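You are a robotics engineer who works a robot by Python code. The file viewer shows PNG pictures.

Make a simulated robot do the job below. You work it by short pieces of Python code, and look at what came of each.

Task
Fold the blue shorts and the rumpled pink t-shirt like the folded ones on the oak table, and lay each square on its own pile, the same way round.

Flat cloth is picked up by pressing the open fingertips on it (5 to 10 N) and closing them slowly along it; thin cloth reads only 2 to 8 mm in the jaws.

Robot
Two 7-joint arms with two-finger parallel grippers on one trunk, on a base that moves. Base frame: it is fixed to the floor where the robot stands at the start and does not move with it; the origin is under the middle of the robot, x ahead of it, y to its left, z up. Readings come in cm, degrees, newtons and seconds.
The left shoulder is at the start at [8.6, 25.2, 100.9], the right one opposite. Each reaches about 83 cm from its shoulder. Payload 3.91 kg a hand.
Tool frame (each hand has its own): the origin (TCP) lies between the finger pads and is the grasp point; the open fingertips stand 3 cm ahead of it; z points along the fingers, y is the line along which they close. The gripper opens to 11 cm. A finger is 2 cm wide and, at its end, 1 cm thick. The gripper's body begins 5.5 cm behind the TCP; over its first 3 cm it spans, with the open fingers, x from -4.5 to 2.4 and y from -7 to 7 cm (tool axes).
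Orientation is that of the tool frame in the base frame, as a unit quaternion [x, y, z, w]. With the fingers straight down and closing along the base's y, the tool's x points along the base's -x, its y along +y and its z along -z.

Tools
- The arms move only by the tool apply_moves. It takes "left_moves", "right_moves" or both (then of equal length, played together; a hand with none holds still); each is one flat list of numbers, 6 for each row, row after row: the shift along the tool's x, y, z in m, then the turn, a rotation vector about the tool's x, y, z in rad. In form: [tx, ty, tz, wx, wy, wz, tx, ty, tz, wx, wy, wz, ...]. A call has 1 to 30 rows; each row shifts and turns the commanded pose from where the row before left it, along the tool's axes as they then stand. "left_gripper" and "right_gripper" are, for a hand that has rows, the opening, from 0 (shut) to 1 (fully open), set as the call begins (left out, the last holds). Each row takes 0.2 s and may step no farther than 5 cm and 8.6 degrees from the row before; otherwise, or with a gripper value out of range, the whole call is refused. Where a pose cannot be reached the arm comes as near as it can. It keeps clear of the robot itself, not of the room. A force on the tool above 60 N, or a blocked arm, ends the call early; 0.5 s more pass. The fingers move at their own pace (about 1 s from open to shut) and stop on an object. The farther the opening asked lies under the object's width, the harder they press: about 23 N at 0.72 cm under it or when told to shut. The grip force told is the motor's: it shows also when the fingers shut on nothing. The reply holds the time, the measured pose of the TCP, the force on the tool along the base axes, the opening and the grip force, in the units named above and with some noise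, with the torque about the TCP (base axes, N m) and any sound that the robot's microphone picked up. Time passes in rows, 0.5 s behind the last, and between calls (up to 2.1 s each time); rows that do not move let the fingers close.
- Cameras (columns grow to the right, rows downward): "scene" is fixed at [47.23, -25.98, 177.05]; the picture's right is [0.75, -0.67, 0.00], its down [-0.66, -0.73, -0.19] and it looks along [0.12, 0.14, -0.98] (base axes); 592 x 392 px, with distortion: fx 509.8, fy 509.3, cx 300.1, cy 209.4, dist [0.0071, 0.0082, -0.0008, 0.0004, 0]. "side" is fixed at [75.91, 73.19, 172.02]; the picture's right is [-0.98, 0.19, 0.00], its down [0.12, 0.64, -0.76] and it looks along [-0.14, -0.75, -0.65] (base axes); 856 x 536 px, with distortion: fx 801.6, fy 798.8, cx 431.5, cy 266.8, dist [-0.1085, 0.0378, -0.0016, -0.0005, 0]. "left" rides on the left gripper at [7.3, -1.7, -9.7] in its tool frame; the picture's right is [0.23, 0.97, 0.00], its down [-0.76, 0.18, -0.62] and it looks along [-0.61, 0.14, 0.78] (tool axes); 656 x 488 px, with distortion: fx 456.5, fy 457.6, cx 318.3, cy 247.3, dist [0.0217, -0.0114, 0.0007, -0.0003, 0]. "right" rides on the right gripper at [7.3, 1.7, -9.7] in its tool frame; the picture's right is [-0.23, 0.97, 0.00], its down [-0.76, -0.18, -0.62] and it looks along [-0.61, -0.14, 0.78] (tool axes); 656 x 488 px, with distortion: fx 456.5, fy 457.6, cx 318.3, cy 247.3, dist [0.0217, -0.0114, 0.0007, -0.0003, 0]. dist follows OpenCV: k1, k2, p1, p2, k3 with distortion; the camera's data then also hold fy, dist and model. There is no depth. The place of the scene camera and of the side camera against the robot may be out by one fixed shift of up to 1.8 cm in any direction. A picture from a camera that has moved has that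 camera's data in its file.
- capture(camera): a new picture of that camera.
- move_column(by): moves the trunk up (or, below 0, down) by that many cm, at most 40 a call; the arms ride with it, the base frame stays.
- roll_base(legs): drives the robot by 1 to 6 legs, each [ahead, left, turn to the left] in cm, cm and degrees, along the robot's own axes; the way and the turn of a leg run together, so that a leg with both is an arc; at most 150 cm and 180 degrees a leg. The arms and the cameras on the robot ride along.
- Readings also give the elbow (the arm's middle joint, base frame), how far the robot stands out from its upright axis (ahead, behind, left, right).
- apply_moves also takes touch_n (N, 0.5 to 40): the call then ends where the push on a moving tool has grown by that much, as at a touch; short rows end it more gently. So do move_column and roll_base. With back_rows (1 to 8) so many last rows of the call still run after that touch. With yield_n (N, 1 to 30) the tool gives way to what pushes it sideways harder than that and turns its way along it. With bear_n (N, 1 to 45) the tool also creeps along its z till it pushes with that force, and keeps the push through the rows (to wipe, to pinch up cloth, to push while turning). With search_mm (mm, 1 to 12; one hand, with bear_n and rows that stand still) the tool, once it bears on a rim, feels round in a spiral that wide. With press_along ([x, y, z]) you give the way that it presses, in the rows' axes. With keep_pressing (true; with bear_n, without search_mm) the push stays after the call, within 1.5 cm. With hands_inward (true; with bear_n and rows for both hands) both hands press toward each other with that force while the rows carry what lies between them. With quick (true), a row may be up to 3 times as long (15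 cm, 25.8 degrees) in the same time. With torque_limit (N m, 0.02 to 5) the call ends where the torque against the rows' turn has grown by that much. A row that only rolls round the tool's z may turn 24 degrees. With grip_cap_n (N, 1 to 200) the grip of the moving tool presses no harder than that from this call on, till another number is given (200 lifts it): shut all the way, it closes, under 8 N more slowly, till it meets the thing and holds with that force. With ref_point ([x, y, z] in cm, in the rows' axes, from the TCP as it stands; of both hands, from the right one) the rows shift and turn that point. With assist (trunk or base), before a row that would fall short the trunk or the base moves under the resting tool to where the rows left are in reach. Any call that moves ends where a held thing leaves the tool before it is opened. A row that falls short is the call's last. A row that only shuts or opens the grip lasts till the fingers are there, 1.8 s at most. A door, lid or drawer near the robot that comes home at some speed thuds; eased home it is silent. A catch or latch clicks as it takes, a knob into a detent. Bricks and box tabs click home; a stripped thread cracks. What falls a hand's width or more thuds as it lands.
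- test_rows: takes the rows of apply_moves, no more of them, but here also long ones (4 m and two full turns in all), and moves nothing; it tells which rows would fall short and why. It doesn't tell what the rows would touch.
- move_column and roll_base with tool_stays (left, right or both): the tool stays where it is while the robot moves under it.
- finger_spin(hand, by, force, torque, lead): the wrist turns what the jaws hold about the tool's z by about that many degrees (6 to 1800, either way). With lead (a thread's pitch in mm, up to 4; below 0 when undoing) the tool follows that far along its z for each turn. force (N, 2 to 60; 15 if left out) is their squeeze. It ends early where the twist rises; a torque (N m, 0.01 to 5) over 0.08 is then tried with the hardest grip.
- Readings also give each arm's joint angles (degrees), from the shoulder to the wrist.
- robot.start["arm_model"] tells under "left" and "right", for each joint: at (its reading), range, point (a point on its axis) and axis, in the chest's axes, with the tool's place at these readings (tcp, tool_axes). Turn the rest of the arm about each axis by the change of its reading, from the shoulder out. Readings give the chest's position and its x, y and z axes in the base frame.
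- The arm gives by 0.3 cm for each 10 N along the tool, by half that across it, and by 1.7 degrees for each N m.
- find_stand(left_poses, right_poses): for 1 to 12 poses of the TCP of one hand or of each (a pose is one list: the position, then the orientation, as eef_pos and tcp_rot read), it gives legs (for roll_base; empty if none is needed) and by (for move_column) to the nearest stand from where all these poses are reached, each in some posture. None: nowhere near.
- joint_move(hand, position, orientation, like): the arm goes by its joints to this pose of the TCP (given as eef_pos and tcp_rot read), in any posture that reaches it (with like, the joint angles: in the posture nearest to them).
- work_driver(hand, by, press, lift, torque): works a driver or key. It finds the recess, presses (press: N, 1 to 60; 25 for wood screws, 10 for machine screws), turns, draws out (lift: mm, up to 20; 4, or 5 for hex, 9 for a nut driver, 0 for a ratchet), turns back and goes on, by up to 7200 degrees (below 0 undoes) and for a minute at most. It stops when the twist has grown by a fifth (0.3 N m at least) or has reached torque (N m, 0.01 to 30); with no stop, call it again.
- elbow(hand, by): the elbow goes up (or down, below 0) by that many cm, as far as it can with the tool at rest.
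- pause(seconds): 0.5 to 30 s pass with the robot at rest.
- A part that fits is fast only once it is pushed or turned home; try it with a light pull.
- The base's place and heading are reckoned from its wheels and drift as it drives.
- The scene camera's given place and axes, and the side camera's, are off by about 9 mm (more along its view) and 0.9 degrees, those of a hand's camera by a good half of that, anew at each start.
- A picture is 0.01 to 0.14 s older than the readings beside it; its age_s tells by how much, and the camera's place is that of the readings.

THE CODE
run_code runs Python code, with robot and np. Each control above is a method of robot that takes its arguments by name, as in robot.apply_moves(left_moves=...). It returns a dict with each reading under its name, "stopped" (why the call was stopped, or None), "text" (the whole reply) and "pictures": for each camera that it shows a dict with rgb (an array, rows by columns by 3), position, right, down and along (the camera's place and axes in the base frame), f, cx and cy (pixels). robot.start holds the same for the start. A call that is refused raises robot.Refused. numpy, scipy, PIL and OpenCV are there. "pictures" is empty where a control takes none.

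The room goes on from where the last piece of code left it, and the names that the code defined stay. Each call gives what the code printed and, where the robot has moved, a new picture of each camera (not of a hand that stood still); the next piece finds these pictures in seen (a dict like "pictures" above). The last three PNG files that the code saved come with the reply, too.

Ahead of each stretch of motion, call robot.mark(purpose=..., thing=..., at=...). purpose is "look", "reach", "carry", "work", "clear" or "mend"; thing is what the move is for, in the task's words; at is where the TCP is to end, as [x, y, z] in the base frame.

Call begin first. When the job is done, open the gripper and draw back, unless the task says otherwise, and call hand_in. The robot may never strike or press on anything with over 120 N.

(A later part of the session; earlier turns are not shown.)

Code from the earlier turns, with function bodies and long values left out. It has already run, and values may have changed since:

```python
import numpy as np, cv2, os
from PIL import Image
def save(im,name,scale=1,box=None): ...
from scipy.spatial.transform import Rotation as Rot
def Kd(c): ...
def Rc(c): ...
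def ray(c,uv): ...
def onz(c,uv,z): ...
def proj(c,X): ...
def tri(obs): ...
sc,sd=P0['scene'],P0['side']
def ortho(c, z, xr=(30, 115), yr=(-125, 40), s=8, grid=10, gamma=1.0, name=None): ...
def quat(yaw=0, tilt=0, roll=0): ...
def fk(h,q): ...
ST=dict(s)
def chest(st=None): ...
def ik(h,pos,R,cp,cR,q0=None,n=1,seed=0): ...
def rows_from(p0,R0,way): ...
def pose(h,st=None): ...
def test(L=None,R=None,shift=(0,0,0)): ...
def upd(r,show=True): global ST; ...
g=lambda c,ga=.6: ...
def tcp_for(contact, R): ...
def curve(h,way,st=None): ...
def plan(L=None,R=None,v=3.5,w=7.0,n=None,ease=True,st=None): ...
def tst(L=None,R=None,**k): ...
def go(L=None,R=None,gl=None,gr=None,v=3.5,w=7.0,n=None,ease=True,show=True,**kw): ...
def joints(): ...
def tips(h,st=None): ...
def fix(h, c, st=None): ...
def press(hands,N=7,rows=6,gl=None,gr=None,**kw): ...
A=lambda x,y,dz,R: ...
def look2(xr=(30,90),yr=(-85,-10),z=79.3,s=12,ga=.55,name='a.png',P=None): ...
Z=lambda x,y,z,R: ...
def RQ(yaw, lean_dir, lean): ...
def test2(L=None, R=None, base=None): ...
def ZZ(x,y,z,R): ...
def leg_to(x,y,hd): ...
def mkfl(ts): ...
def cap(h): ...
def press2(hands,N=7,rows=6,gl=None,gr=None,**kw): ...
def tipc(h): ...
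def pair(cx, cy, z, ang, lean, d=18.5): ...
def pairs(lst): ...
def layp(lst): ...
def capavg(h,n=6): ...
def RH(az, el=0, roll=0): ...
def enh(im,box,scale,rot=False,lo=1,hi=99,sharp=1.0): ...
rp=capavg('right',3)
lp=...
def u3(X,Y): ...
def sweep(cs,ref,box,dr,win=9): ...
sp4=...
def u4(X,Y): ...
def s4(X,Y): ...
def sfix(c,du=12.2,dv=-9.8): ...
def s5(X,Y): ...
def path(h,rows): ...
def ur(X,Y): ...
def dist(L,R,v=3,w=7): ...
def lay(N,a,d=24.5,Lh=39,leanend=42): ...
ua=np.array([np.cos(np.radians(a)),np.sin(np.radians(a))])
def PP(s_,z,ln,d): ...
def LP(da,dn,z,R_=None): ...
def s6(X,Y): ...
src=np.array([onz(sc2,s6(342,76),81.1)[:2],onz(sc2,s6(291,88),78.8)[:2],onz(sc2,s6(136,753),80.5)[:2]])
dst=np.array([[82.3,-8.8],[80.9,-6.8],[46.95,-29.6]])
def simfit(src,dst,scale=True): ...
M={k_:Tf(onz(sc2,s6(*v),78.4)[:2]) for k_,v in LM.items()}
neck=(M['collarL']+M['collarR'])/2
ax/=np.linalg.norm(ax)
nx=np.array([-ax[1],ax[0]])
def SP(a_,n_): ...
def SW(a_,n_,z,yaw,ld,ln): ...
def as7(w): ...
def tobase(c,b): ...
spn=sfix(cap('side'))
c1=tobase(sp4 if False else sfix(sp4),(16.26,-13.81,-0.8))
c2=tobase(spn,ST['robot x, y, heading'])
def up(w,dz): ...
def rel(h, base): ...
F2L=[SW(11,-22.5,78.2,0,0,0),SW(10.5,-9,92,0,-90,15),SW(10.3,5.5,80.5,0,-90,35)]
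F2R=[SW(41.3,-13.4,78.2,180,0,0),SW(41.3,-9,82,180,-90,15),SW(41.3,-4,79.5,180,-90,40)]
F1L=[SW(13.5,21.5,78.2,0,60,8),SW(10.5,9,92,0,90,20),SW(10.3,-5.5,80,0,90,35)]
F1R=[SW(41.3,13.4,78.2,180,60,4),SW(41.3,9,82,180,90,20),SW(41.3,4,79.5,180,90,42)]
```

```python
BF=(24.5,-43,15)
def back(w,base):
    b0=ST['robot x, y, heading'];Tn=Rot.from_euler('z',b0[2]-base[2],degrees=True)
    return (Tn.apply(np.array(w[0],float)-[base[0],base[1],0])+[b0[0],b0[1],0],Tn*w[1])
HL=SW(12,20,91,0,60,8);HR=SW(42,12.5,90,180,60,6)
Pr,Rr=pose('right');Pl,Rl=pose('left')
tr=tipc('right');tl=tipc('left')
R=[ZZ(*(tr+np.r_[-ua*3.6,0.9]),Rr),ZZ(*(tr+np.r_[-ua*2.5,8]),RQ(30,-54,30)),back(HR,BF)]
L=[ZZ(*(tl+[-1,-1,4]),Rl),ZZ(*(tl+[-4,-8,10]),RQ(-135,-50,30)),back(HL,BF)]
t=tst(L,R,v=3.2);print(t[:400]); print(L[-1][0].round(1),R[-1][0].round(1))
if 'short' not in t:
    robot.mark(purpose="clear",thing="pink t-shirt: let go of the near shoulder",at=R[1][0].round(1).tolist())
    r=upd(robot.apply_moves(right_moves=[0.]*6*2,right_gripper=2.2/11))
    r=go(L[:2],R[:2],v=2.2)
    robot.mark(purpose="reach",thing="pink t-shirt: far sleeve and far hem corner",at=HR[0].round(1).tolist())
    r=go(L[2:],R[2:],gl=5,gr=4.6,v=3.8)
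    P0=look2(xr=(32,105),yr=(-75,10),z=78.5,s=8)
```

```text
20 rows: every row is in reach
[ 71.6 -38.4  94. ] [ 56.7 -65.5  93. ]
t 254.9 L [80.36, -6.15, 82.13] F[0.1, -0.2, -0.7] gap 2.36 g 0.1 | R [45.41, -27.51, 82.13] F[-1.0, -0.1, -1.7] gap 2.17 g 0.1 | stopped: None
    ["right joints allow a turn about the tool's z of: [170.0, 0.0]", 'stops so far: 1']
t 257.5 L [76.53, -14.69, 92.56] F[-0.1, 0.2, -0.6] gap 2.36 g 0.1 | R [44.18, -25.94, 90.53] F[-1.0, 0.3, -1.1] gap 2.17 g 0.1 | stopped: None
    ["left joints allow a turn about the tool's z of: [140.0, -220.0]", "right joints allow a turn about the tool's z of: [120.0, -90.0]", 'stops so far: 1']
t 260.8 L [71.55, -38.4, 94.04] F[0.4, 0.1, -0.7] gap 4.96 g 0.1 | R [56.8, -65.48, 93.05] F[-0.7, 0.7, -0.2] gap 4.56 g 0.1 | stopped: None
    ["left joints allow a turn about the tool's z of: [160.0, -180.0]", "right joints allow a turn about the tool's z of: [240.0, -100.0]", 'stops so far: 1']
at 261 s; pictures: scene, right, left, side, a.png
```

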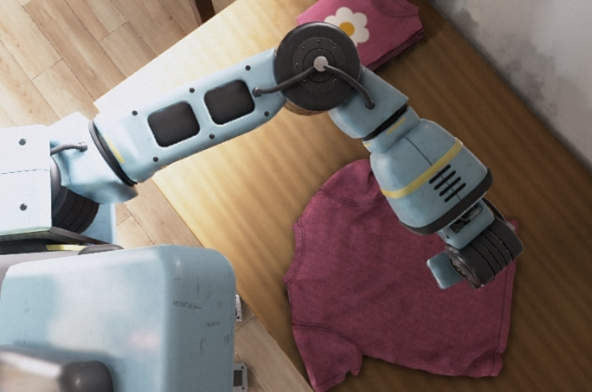

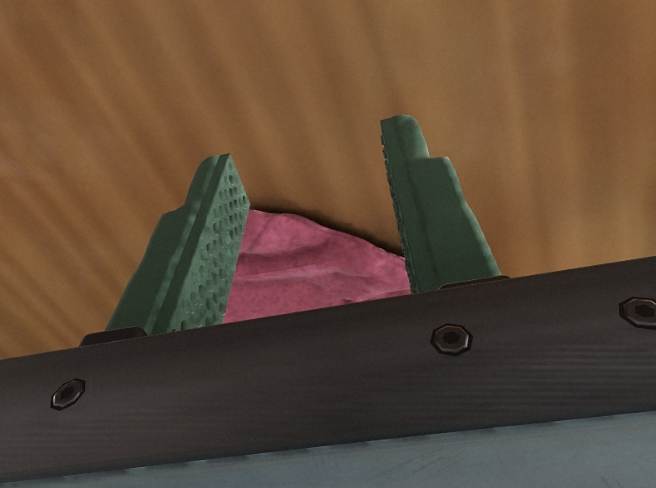

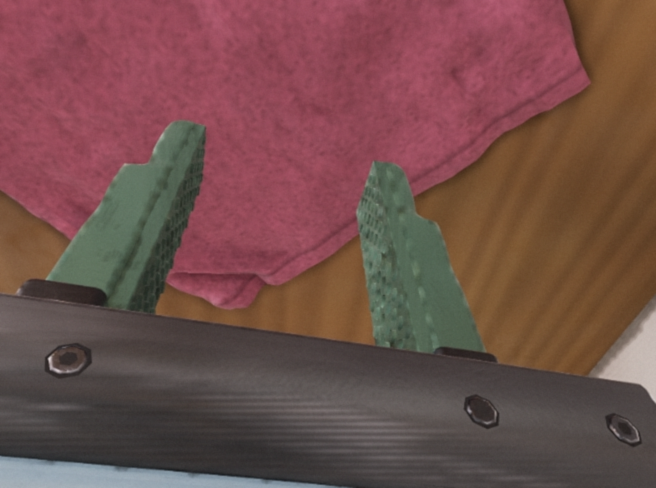

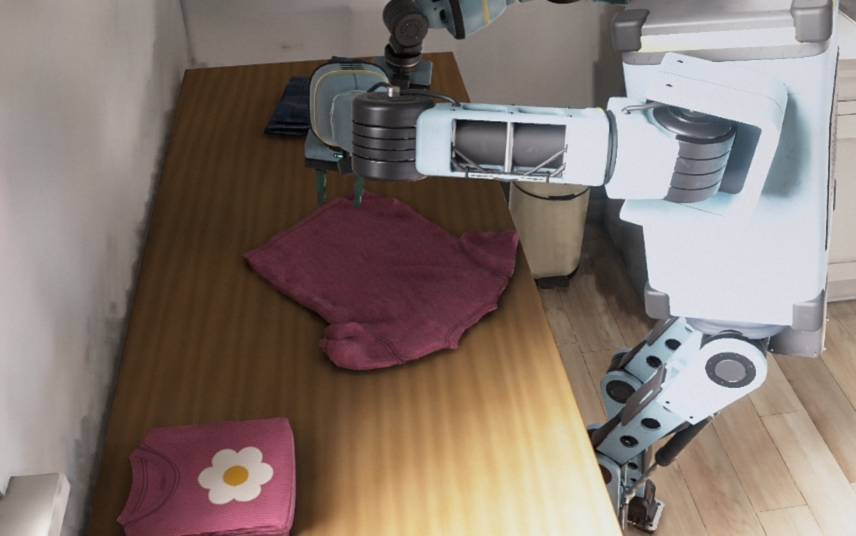

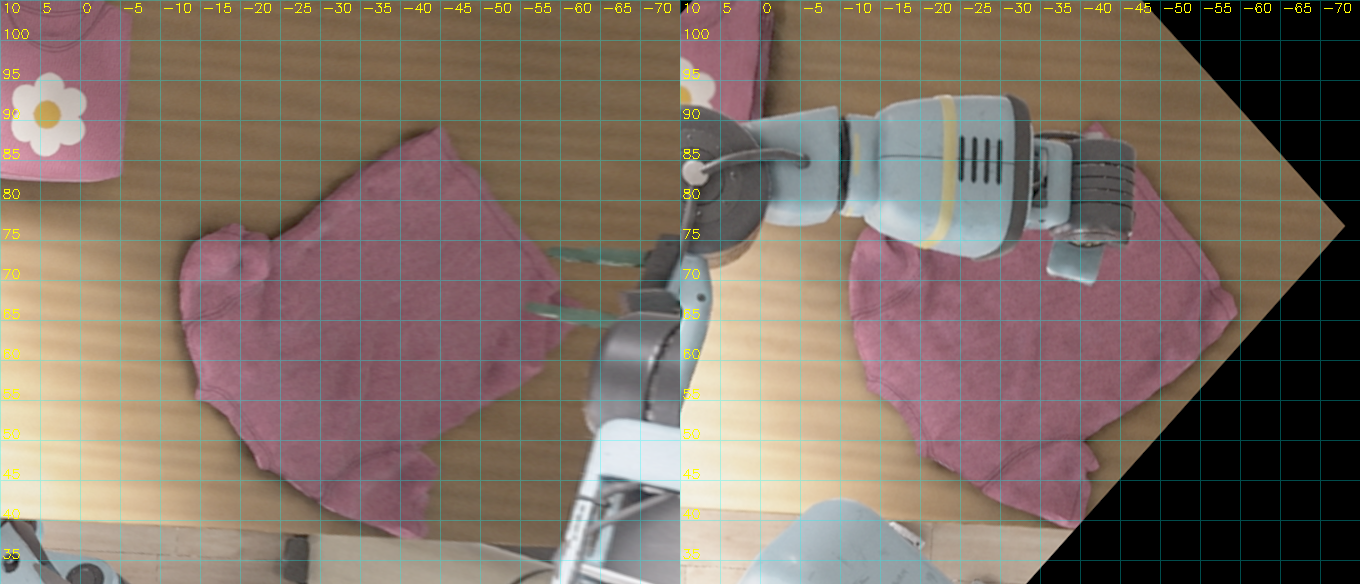

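```python
side0=capavg('side',8);scene0=capavg('scene',8)
r=upd(robot.roll_base(legs=[leg_to(*BF)]))
print(ST['robot x, y, heading'],tipc('left'),tipc('right'))
lp=capavg('left',3);rp=capavg('right',3)
Image.fromarray(np.hstack([enh(lp,(60,0,600,340),1.5,sharp=.5),enh(rp,(60,0,600,340),1.5,sharp=.5)])).save('b.png')
a_=ortho(lp,78.3,xr=(60,100),yr=(-60,0),s=12,grid=5,gamma=.8);b_=ortho(rp,78.3,xr=(60,100),yr=(-60,0),s=12,grid=5,gamma=.8)
Image.fromarray(np.hstack([a_,b_])).save('a.png')
```

```text
t 263.8 L [75.43, -14.7, 94.13] F[0.0, 0.0, 0.0] gap 4.96 g 0.1 | R [87.2, -43.26, 93.07] F[-0.5, 0.3, -0.3] gap 4.56 g 0.1 | stopped: None
    ['stops so far: 1']
[23.85, -42.64, 14.9] [ 75.86 -14.65  91.16] [ 87.51 -43.24  90.09]
Traceback (most recent call last):
  File "code121", line 4, in <module>
    lp=capavg('left',3);rp=capavg('right',3)
  File "code74", line 2, in capavg
    P=[cap(h) for _ in range(n)]
       ~~~^^^
  File "code38", line 6, in cap
    def cap(h): return fix(h,robot.capture(camera=h)['pictures'][h]) if h in('left','right') else robot.capture(camera=h)['pictures'][h]
                       ~~~^^^^^^^^^^^^^^^^^^^^^^^^^^^^^^^^^^^^^^^^^^
  File "code15", line 24, in fix
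    p,R=pose(h,s);c0=P0[h]
                     ~~^^^
KeyError: 'left'
at 264 s; pictures: scene, right, left, side
```

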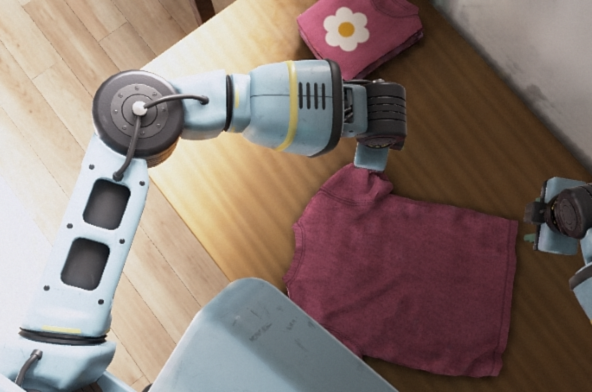

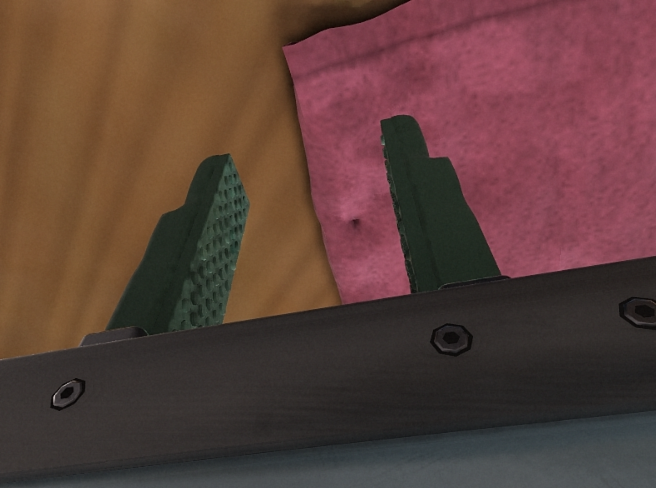

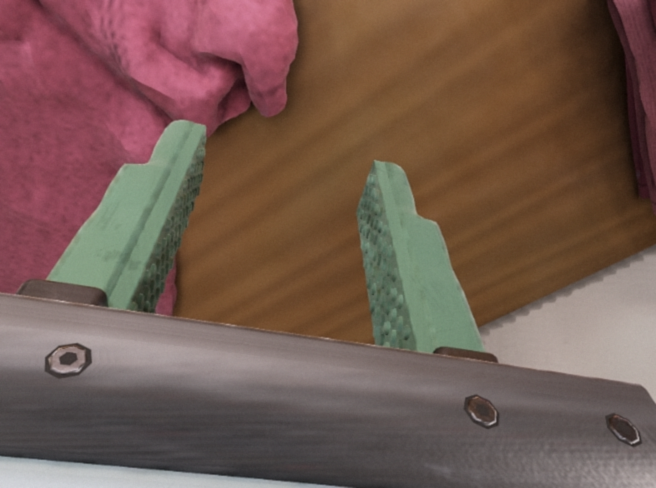

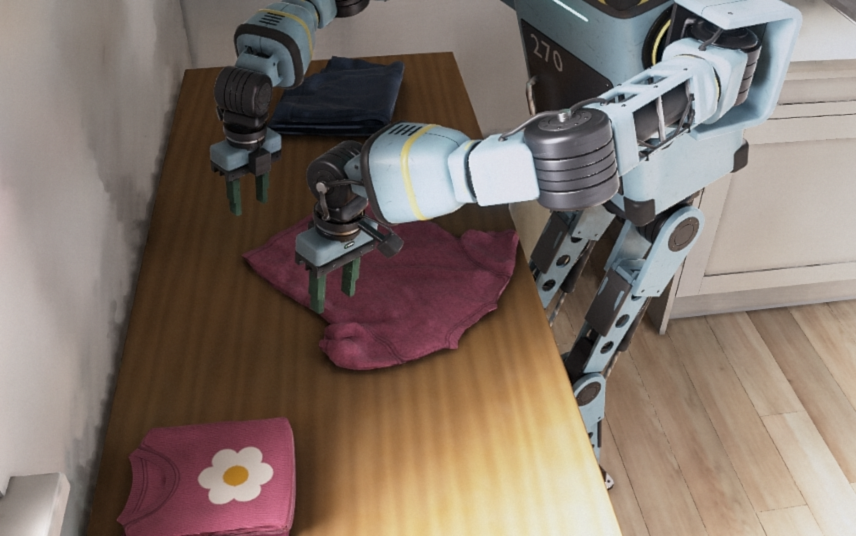

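```python
P0=robot.start['pictures']
lp=capavg('left',3);rp=capavg('right',3)
raw=robot.capture(camera='left')['pictures']['left'];print(np.round(lp['position'],2),raw['position'])
Image.fromarray(np.hstack([enh(lp,(60,0,420,240),2.2,sharp=.5),enh(rp,(160,0,520,240),2.2,sharp=.5)])).save('b.png')
a_=ortho(lp,78.3,xr=(60,100),yr=(-60,0),s=12,grid=5,gamma=.8);b_=ortho(rp,78.3,xr=(60,100),yr=(-60,0),s=12,grid=5,gamma=.8)
Image.fromarray(np.hstack([a_,b_])).save('a.png')
```

```text
[ 69.35  -9.41 103.15] [ 68.47  -9.92 103.03]
at 264 s; pictures: b.png, a.png
```

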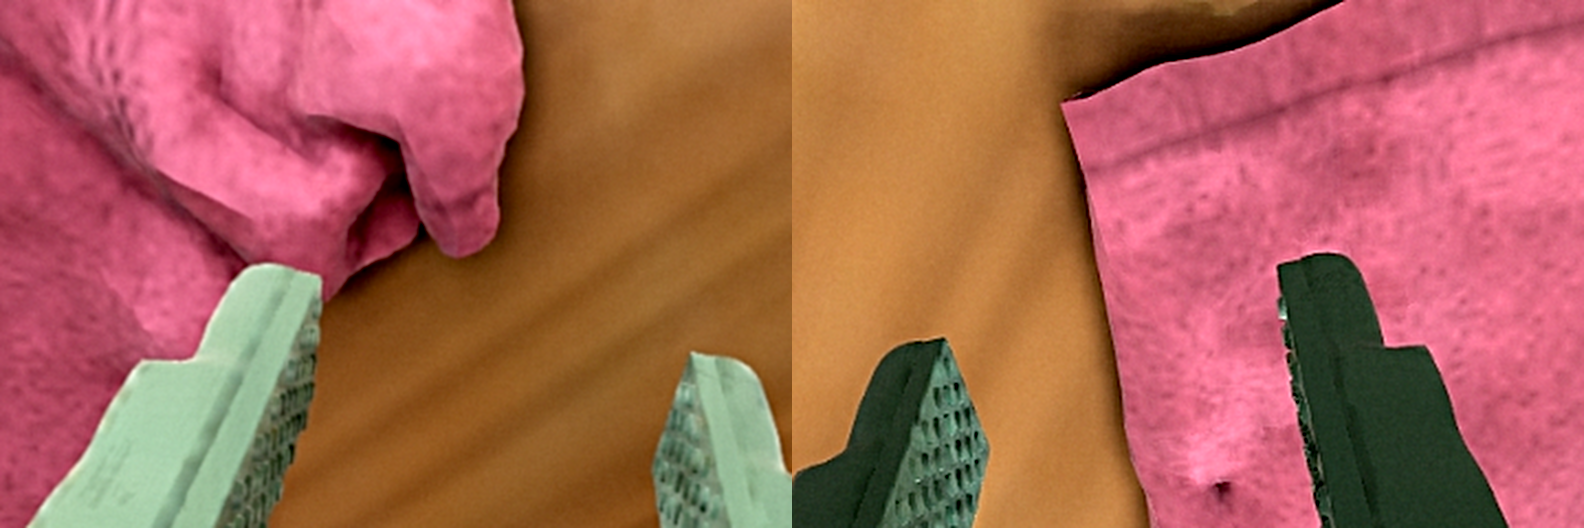

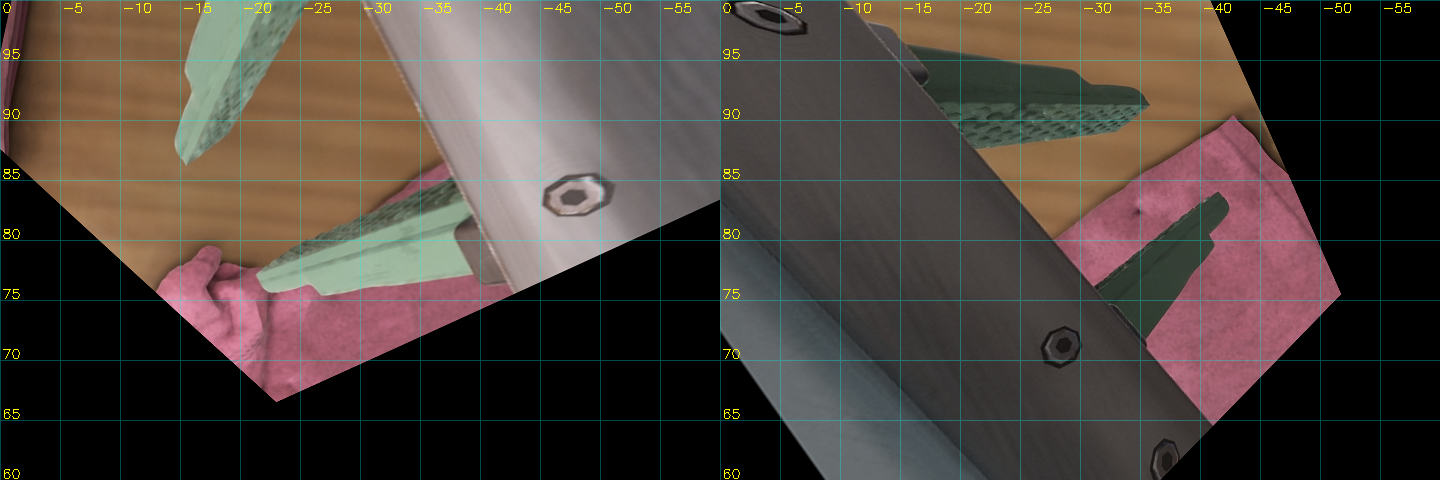

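```python
def AN(X): 
    d=np.array(X)[...,:2]-neck;return np.stack([d@ax,d@nx],-1)
sp=capavg('side',10);sc2=capavg('scene',10)
Image.fromarray(enh(sp,(300,305,380,380),12,sharp=.6)).save('a.png')
Pl,Rl=pose('left');Pr,Rr=pose('right')
for h,R_,gp in (('left',Rl,4.96),('right',Rr,4.56)):
    for sg in (1,-1):
        X=tipc(h)+R_.apply([0,sg*(gp/2+.5),0]);print(h,X.round(1),proj(sp,X).round(1))
for z in (78.3,79.5,80.5):
    print(z,[AN(onz(lp,(60+X/2.2,Y/2.2),z)).round(1) for X,Y in ((462,257),(410,190),(498,195),(400,140),(520,100),(385,175),(345,240))])
print('hem',AN(onz(rp,(160+(1062-792)/2.2,101/2.2),78.3)).round(1),AN(onz(rp,(160+(1100-792)/2.2,260/2.2),78.3)).round(1))
Image.fromarray(enh(sp,(210,160,380,330),6,sharp=.4)).save('b.png')
```

```text
left [ 78.2 -12.9  91.5] [305.7 314.4]
left [ 73.5 -16.4  90.8] [336.3 298.1]
right [ 85.3 -44.9  89.8] [254.3 203.1]
right [ 89.7 -41.6  90.3] [228.3 214.6]
78.3 [array([16.4, 20.6]), array([14.8, 19. ]), array([14.5, 21.2]), array([13.6, 18.6]), array([12.1, 21.3]), array([14.5, 18.3]), array([16.4, 17.5])]
79.5 [array([15.8, 20.4]), array([14.2, 18.9]), array([14., 21.]), array([13.1, 18.5]), array([11.7, 21.1]), array([14. , 18.3]), array([15.8, 17.5])]
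80.5 [array([15.2, 20.3]), array([13.8, 18.9]), array([13.5, 20.9]), array([12.7, 18.5]), array([11.3, 21. ]), array([13.5, 18.3]), array([15.3, 17.5])]
hem [42.8 14.9] [38.9 15. ]
at 264 s; pictures: a.png, b.png
```

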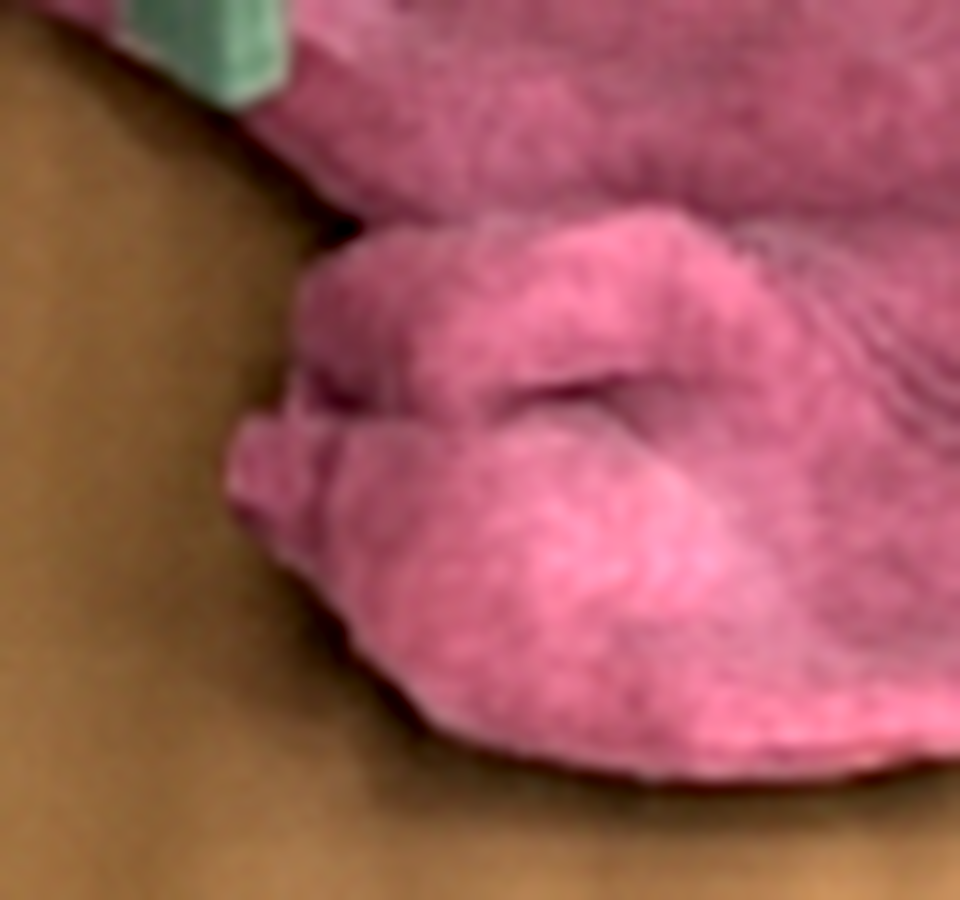

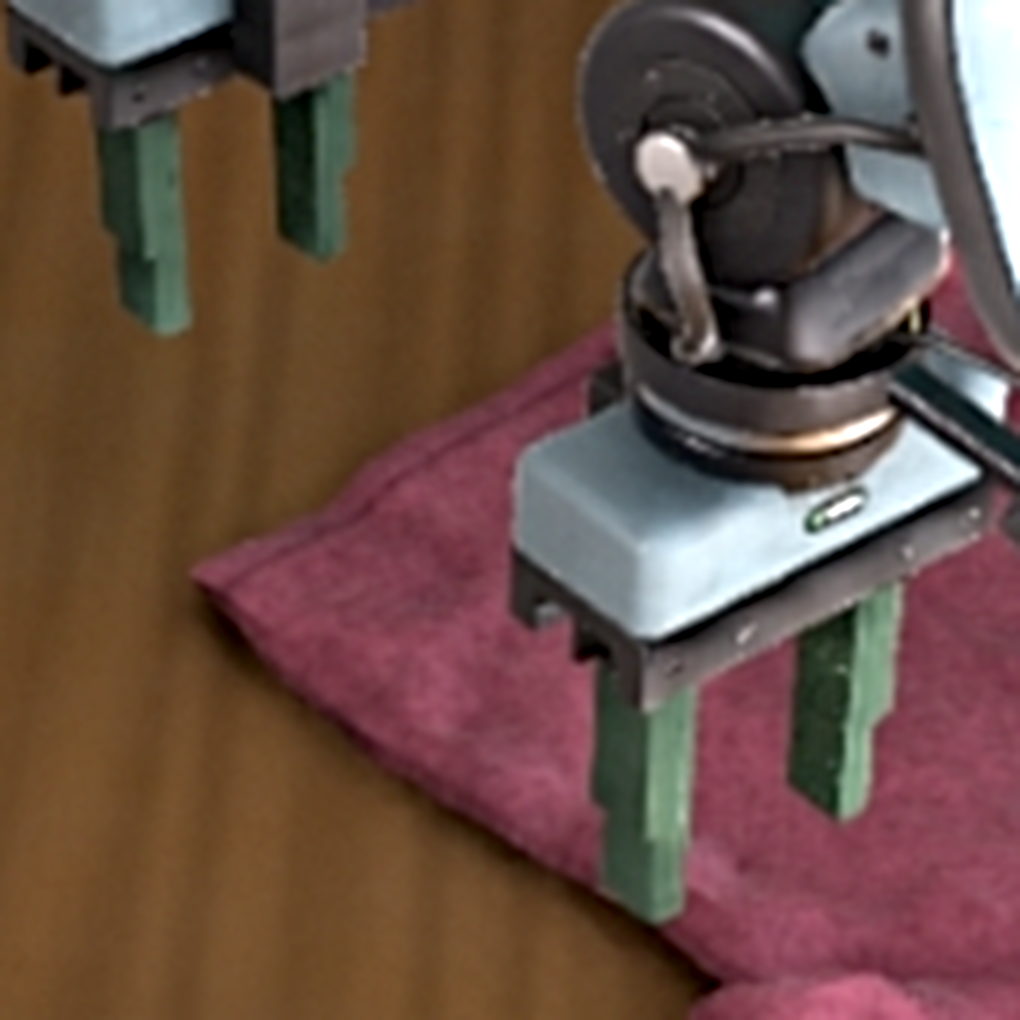

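```python
spc=sfix(sp,12,-3.5)
for nm,a_,b_ in (('tip',(270,116.8),(319.3,345)),('peak',(60+310/2.2,112/2.2),(300+565/12,305+400/12))):
    X,e=tri([(lp,a_),(spc,b_)]);print(nm,X.round(1),AN(X).round(1),np.round(e,2))
GL=SW(14.0,20.0,78.5,0,90,4);GR=SW(41.2,13.3,78.6,180,90,0)
print(tst([up(GL,4),GL],[up(GR,4),GR],v=2.5)[:400])
```

```text
tip [ 78.9 -17.8  79.5] [15.8 20.4] [0. 0.]
peak [ 74.1 -17.6  80.2] [12.8 16.7] [0.28 0.28]
8 rows: every row is in reach
at 264 s; pictures: scene, side
```

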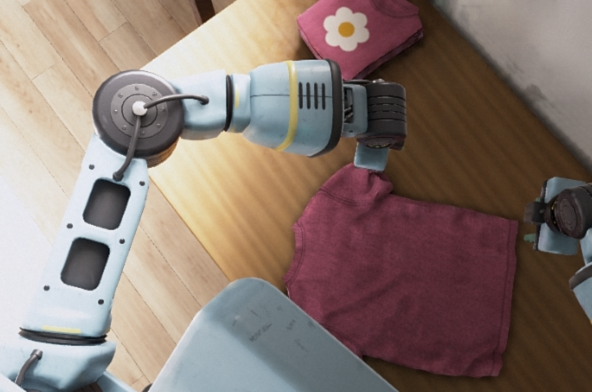

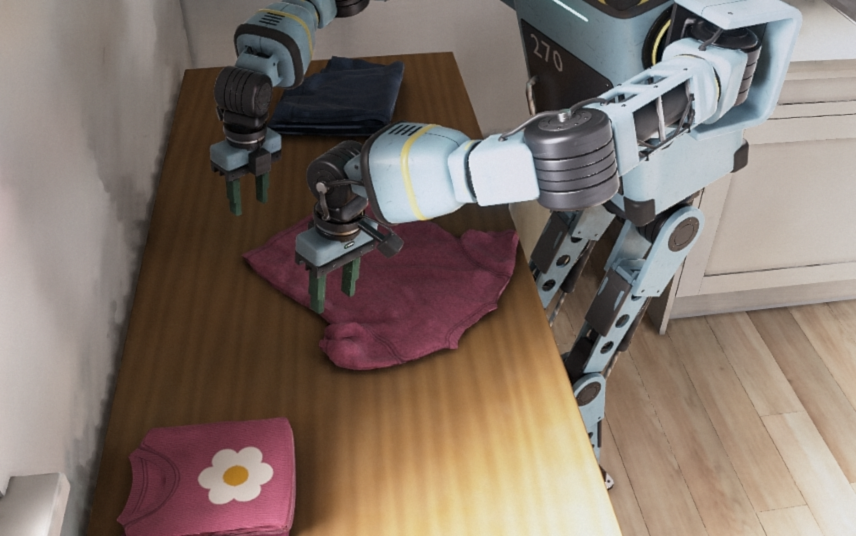

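```python
GL=SW(14.7,20.3,78.5,0,90,3);GR=SW(41.3,13.45,78.7,180,90,0)
robot.mark(purpose="reach",thing="pink t-shirt: far sleeve end and far hem corner",at=GR[0].round(1).tolist())
r=go([up(GL,4),GL],[up(GR,4),GR],gl=2.9,gr=4.0,v=2.3)
lp=cap('left');rp=cap('right')
Image.fromarray(np.hstack([enh(lp,(110,0,470,330),2,sharp=.3),enh(rp,(130,0,490,330),2,sharp=.3)])).save('b.png')
Image.fromarray(enh(capavg('side',4),(210,200,390,390),5,sharp=.4)).save('a.png')
```

```text
t 265.8 L [78.14, -17.18, 81.51] F[0.1, 0.3, -0.2] gap 2.85 g 0.0 | R [88.36, -42.57, 81.66] F[-0.4, 0.2, 0.6] gap 3.97 g 0.1 | stopped: None
    ["left joints allow a turn about the tool's z of: [140.0, -190.0]", "right joints allow a turn about the tool's z of: [260.0, -80.0]", 'stops so far: 1']
at 266 s; pictures: scene, right, left, side, b.png, a.png
```

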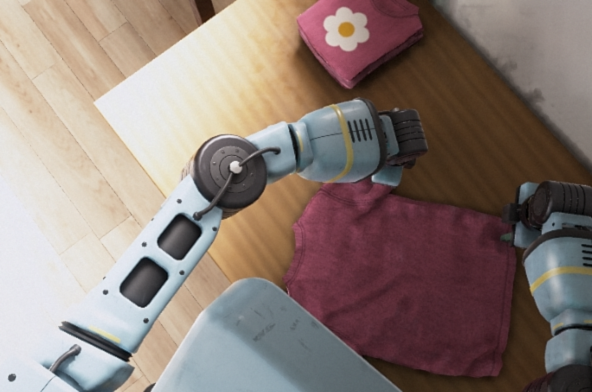

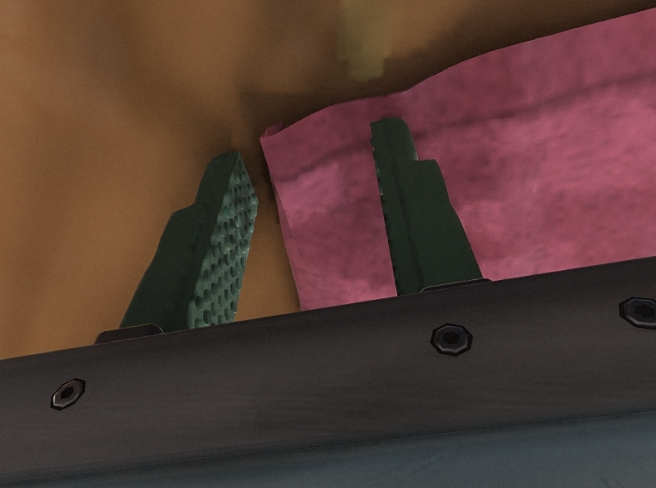

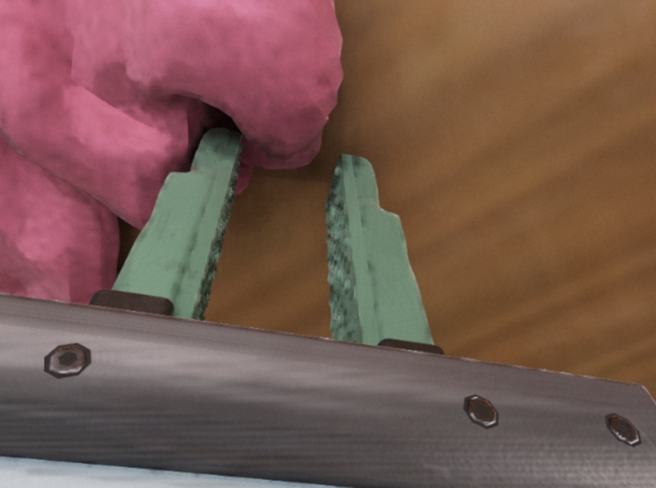

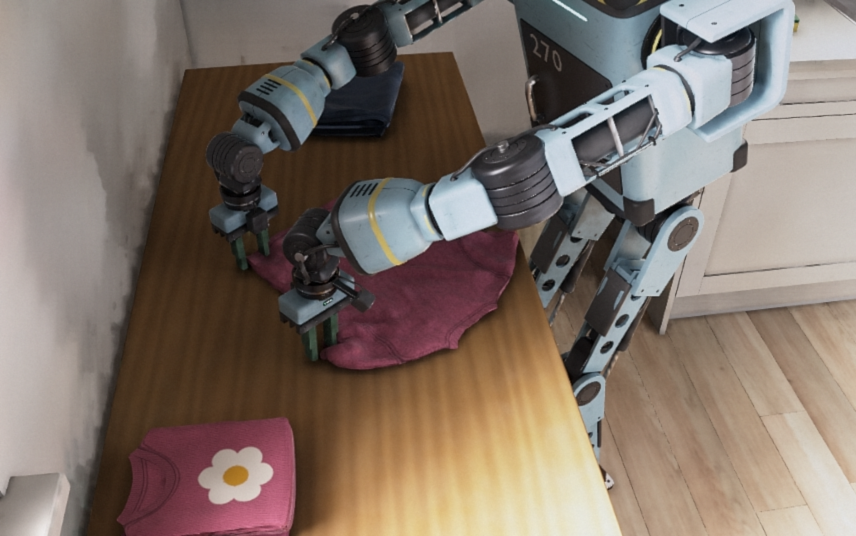

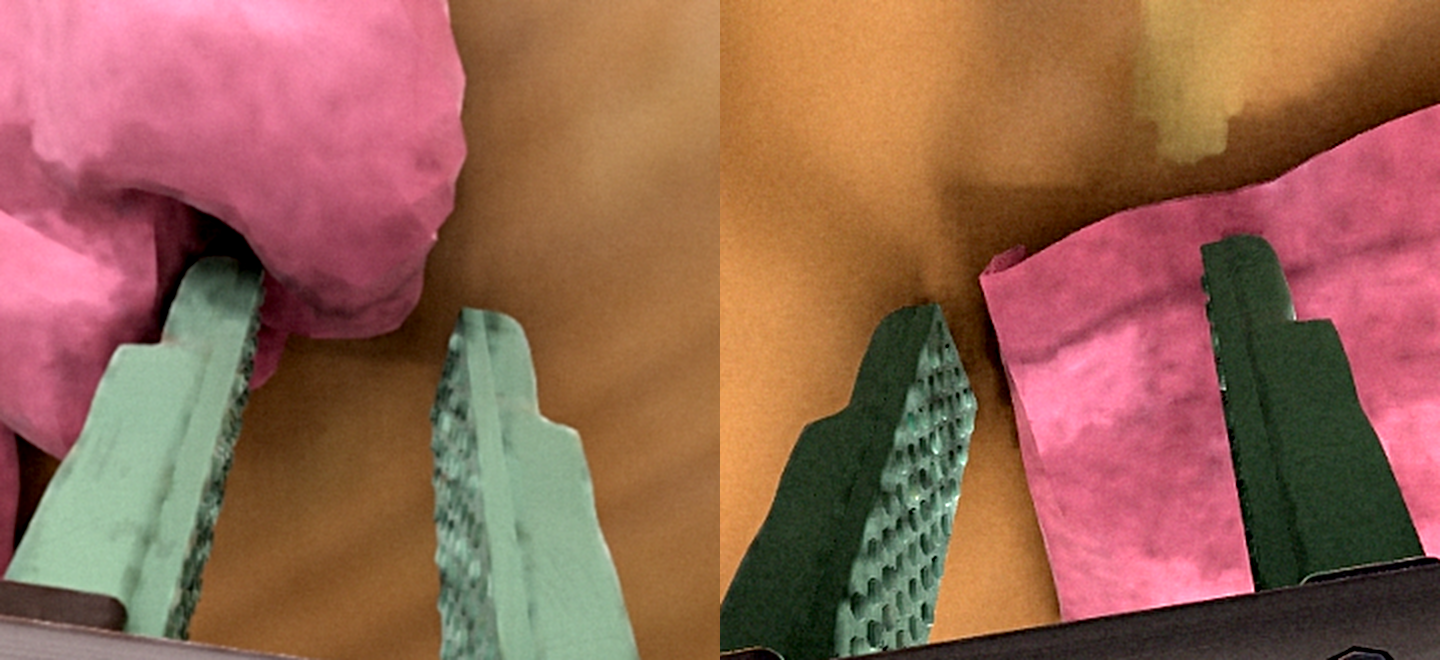

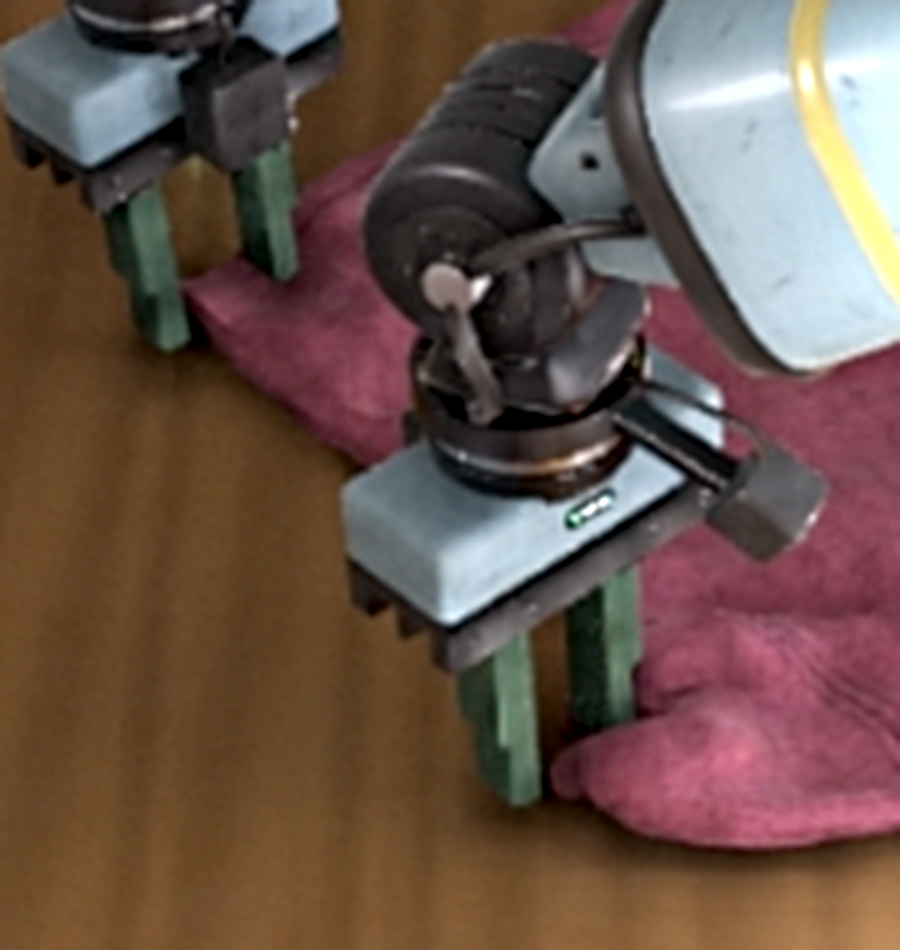

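```python
r=go([SW(13.5,20.5,78.45,0,90,3)],[SW(41.3,13.45,78.35,180,90,0)],v=1.0)
lp=cap('left');b1=enh(lp,(110,0,470,330),2,sharp=.3)
r=press(['right'],6,4)
Pr,Rr=pose('right');dv=Rr.inv().apply(np.r_[-nx*0.9,0])/100
a_={'right_moves':np.tile(np.r_[dv/3,0,0,0],3).tolist()+[0.]*6*3,'right_gripper':0}
r=upd(robot.apply_moves(**a_,bear_n=5,grip_cap_n=200))
r=upd(robot.apply_moves(left_moves=[0.]*6*4,left_gripper=0))
lp=cap('left');rp=cap('right')
Image.fromarray(np.hstack([enh(lp,(110,0,470,330),2,sharp=.3),enh(rp,(130,0,490,330),2,sharp=.3)])).save('b.png')
Image.fromarray(enh(capavg('side',4),(210,200,390,390),5,sharp=.4)).save('a.png')
print(AN(tipc('left')),AN(tipc('right')),tipc('left'),tipc('right'))
```

```text
t 266.6 L [77.44, -15.92, 81.49] F[0.6, 0.4, -0.1] gap 2.85 g 0.1 | R [88.38, -42.49, 81.43] F[-0.4, 0.1, 1.6] gap 3.97 g 0.0 | stopped: None
    ["left joints allow a turn about the tool's z of: [140.0, -190.0]", "right joints allow a turn about the tool's z of: [260.0, -80.0]", 'stops so far: 1']
t 267.7 L [77.38, -15.99, 81.39] F[0.5, -0.1, -0.4] gap 2.85 g 0.0 | R [88.39, -42.48, 81.36] F[0.4, -0.7, 5.5] gap 3.94 g 0.1 | stopped: None
    ["right joints allow a turn about the tool's z of: [260.0, -80.0]", 'stops so far: 1']
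t 269.0 L [77.42, -15.97, 81.44] F[0.4, 0.4, -0.3] gap 2.85 g 0.0 | R [87.73, -42.93, 81.38] F[0.9, 0.1, 6.2] gap 0.34 g 23.3 | stopped: None
    ["right joints allow a turn about the tool's z of: [250.0, -80.0]", 'stops so far: 1']
t 270.5 L [77.4, -15.97, 81.47] F[0.5, 0.1, -0.2] gap 0.25 g 23.0 | R [87.72, -42.92, 81.38] F[0.9, 0.1, 5.7] gap 0.34 g 23.0 | stopped: None
    ["left joints allow a turn about the tool's z of: [140.0, -190.0]", 'stops so far: 1']
[13.42 20.45] [41.24 12.72] [ 77.52 -15.89  78.47] [ 87.71 -42.9   78.38]
at 271 s; pictures: scene, right, left, side, b.png, a.png
```

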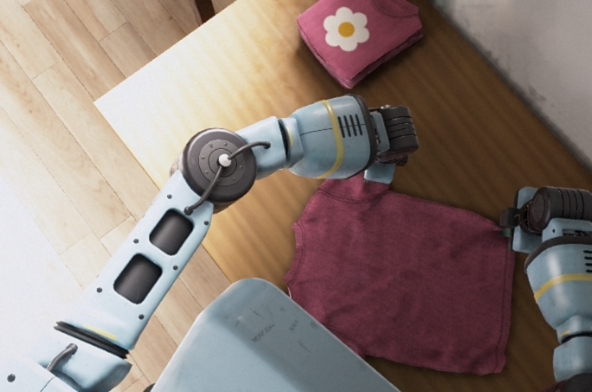

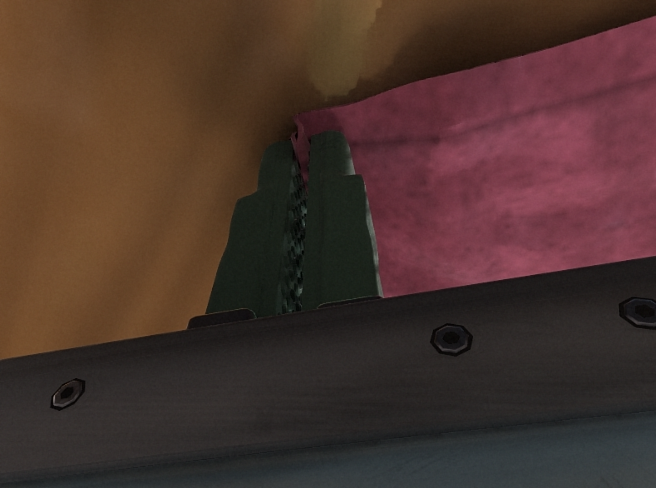

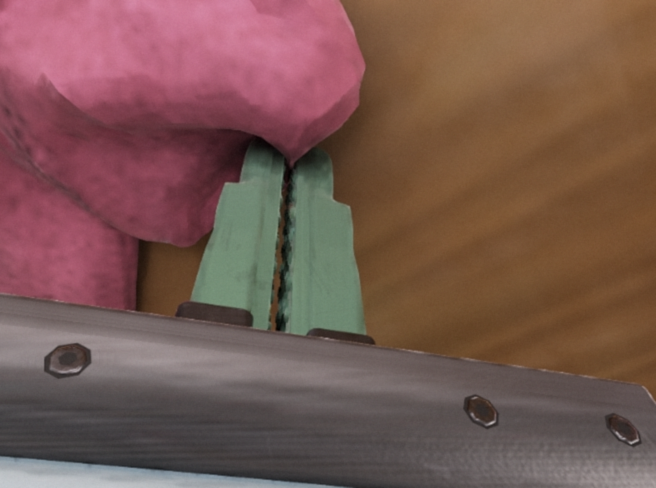

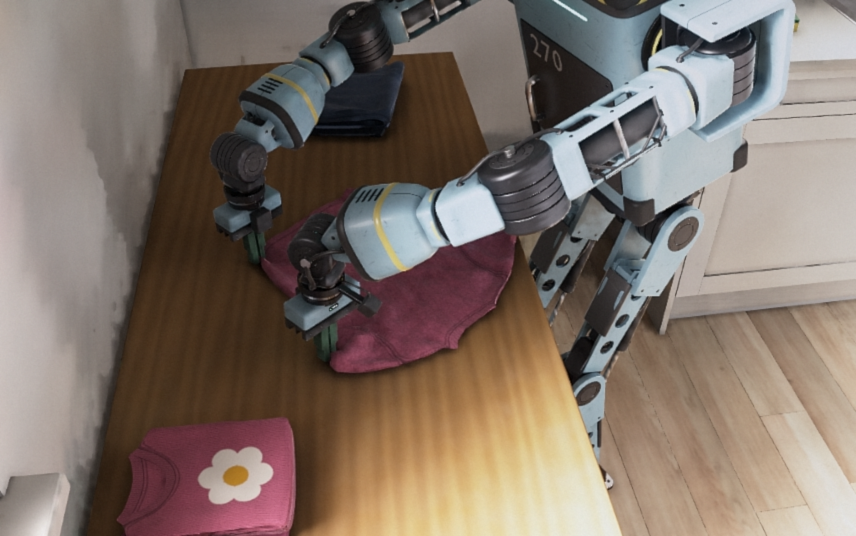

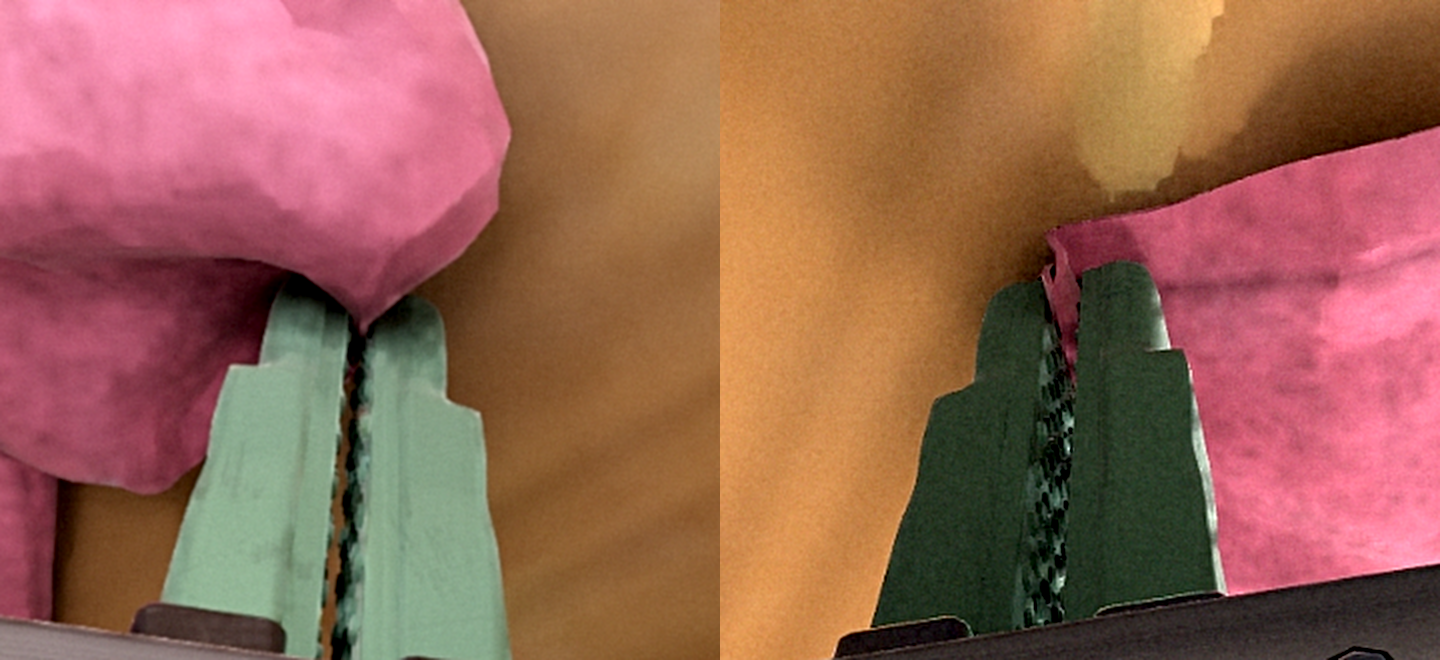

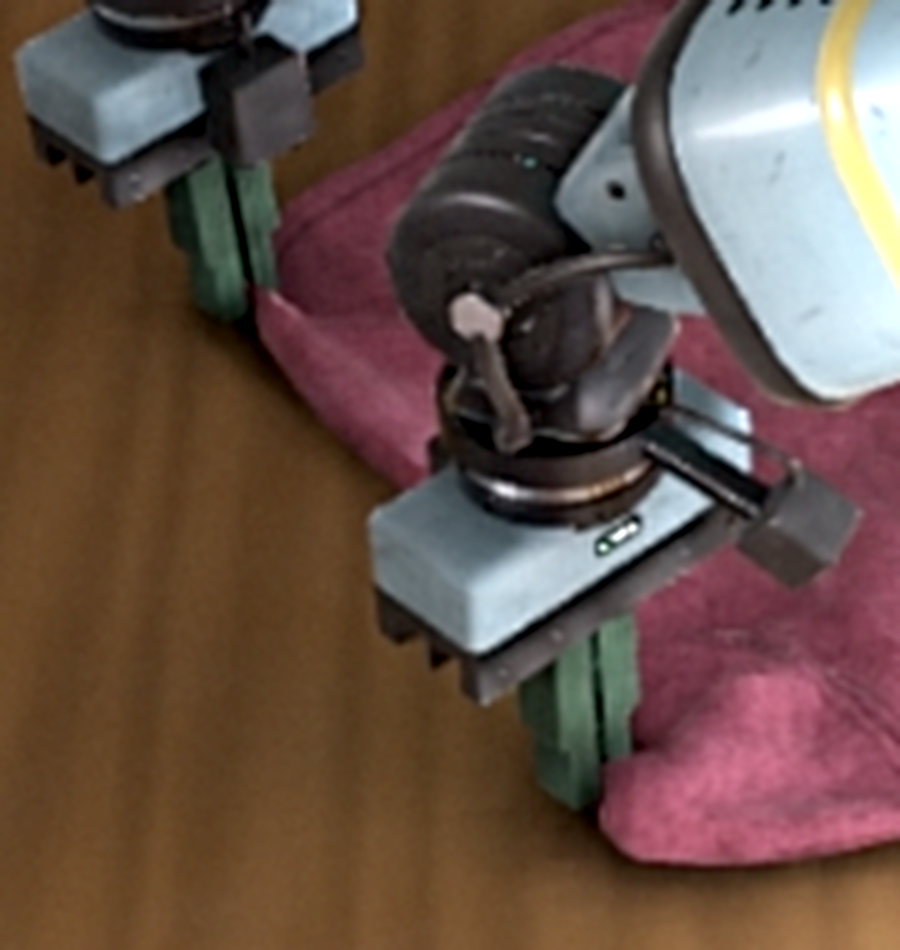

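```python
def orthoS(c,z=78.4,ar=(-6,50),nr=(-28,28),s_=14,T=None,gam=.6,lines=(),grid=5):
    # picture: right = +a, up = +n ; T maps robot xy -> the camera's frame
    A_=ar[0]+(np.arange(int((ar[1]-ar[0])*s_))+.5)/s_;N_=nr[1]-(np.arange(int((nr[1]-nr[0])*s_))+.5)/s_
    AA,NN=np.meshgrid(A_,N_);Q=neck+AA[...,None]*ax+NN[...,None]*nx
    if T: Q=T(Q)
    u=proj(c,np.c_[Q.reshape(-1,2),np.full(AA.size,z)]).reshape(*AA.shape,2).astype(np.float32)
    im=cv2.remap(c['rgb'],u[...,0],u[...,1],cv2.INTER_CUBIC).astype(np.float32)
    im=np.clip(im+.8*(im-cv2.GaussianBlur(im,(0,0),s_*.5)),0,255);im=np.ascontiguousarray((255*(im/255)**gam).astype(np.uint8));ov=im.copy()
    if grid:
        for x in range(int(np.ceil(ar[0]/grid)*grid),int(ar[1])+1,grid):
            q=int((x-ar[0])*s_);cv2.line(ov,(q,0),(q,im.shape[0]),(0,255,255),1)
            for m_ in(im,ov):cv2.putText(m_,str(x),(q+2,12),0,.45,(255,255,0),1)
        for y in range(int(np.ceil(nr[0]/grid)*grid),int(nr[1])+1,grid):
            q=int((nr[1]-y)*s_);cv2.line(ov,(0,q),(im.shape[1],q),(0,255,255),1)
            for m_ in(im,ov):cv2.putText(m_,str(y),(2,q-2),0,.45,(255,255,0),1)
    im=cv2.addWeighted(im,.8,ov,.2,0)
    for y in lines:
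        q=int((nr[1]-y)*s_)
        for x in range(0,im.shape[1],16): cv2.line(im,(x,q),(x+5,q),(0,255,0),1)
    return im
Ti,_=simfit(dst,src)
# side camera: fit on the shirt's landmarks in the earlier picture
su={'hemL':(244,256),'collarL':(457,349),'collarR':(497,307),'slvR top':(518,232),'pitR':(460,239),'shL':(404,363)}
Ts,ks=simfit(np.array([M[k_] for k_ in su]),np.array([onz(side0,v,78.4)[:2] for v in su.values()]));print(abs(ks),np.degrees(np.angle(ks)))
print([ (Ts(M[k_])-onz(side0,v,78.4)[:2]).round(1) for k_,v in su.items()])
def both(name='a.png',z=78.4,**k):
    global scN,spN
    scN=capavg('scene',8);spN=capavg('side',8)
    Image.fromarray(np.hstack([orthoS(scN,z,T=Ti,**k),orthoS(spN,z,T=Ts,**k)])).save(name)
both(s_=13,lines=(8.65,-8.65))
Image.fromarray(np.hstack([orthoS(scene0,T=Ti,s_=13,lines=(8.65,-8.65)),orthoS(side0,T=Ts,s_=13,lines=(8.65,-8.65))])).save('b.png')
```

```text
1.0091303586689298 0.5917899975487082
[array([0.4, 0.4]), array([-0.4, -1. ]), array([0.6, 0.7]), array([-0.2,  0.4]), array([-0.5, -0.3]), array([ 0. , -0.1])]
at 271 s; pictures: a.png, b.png
```

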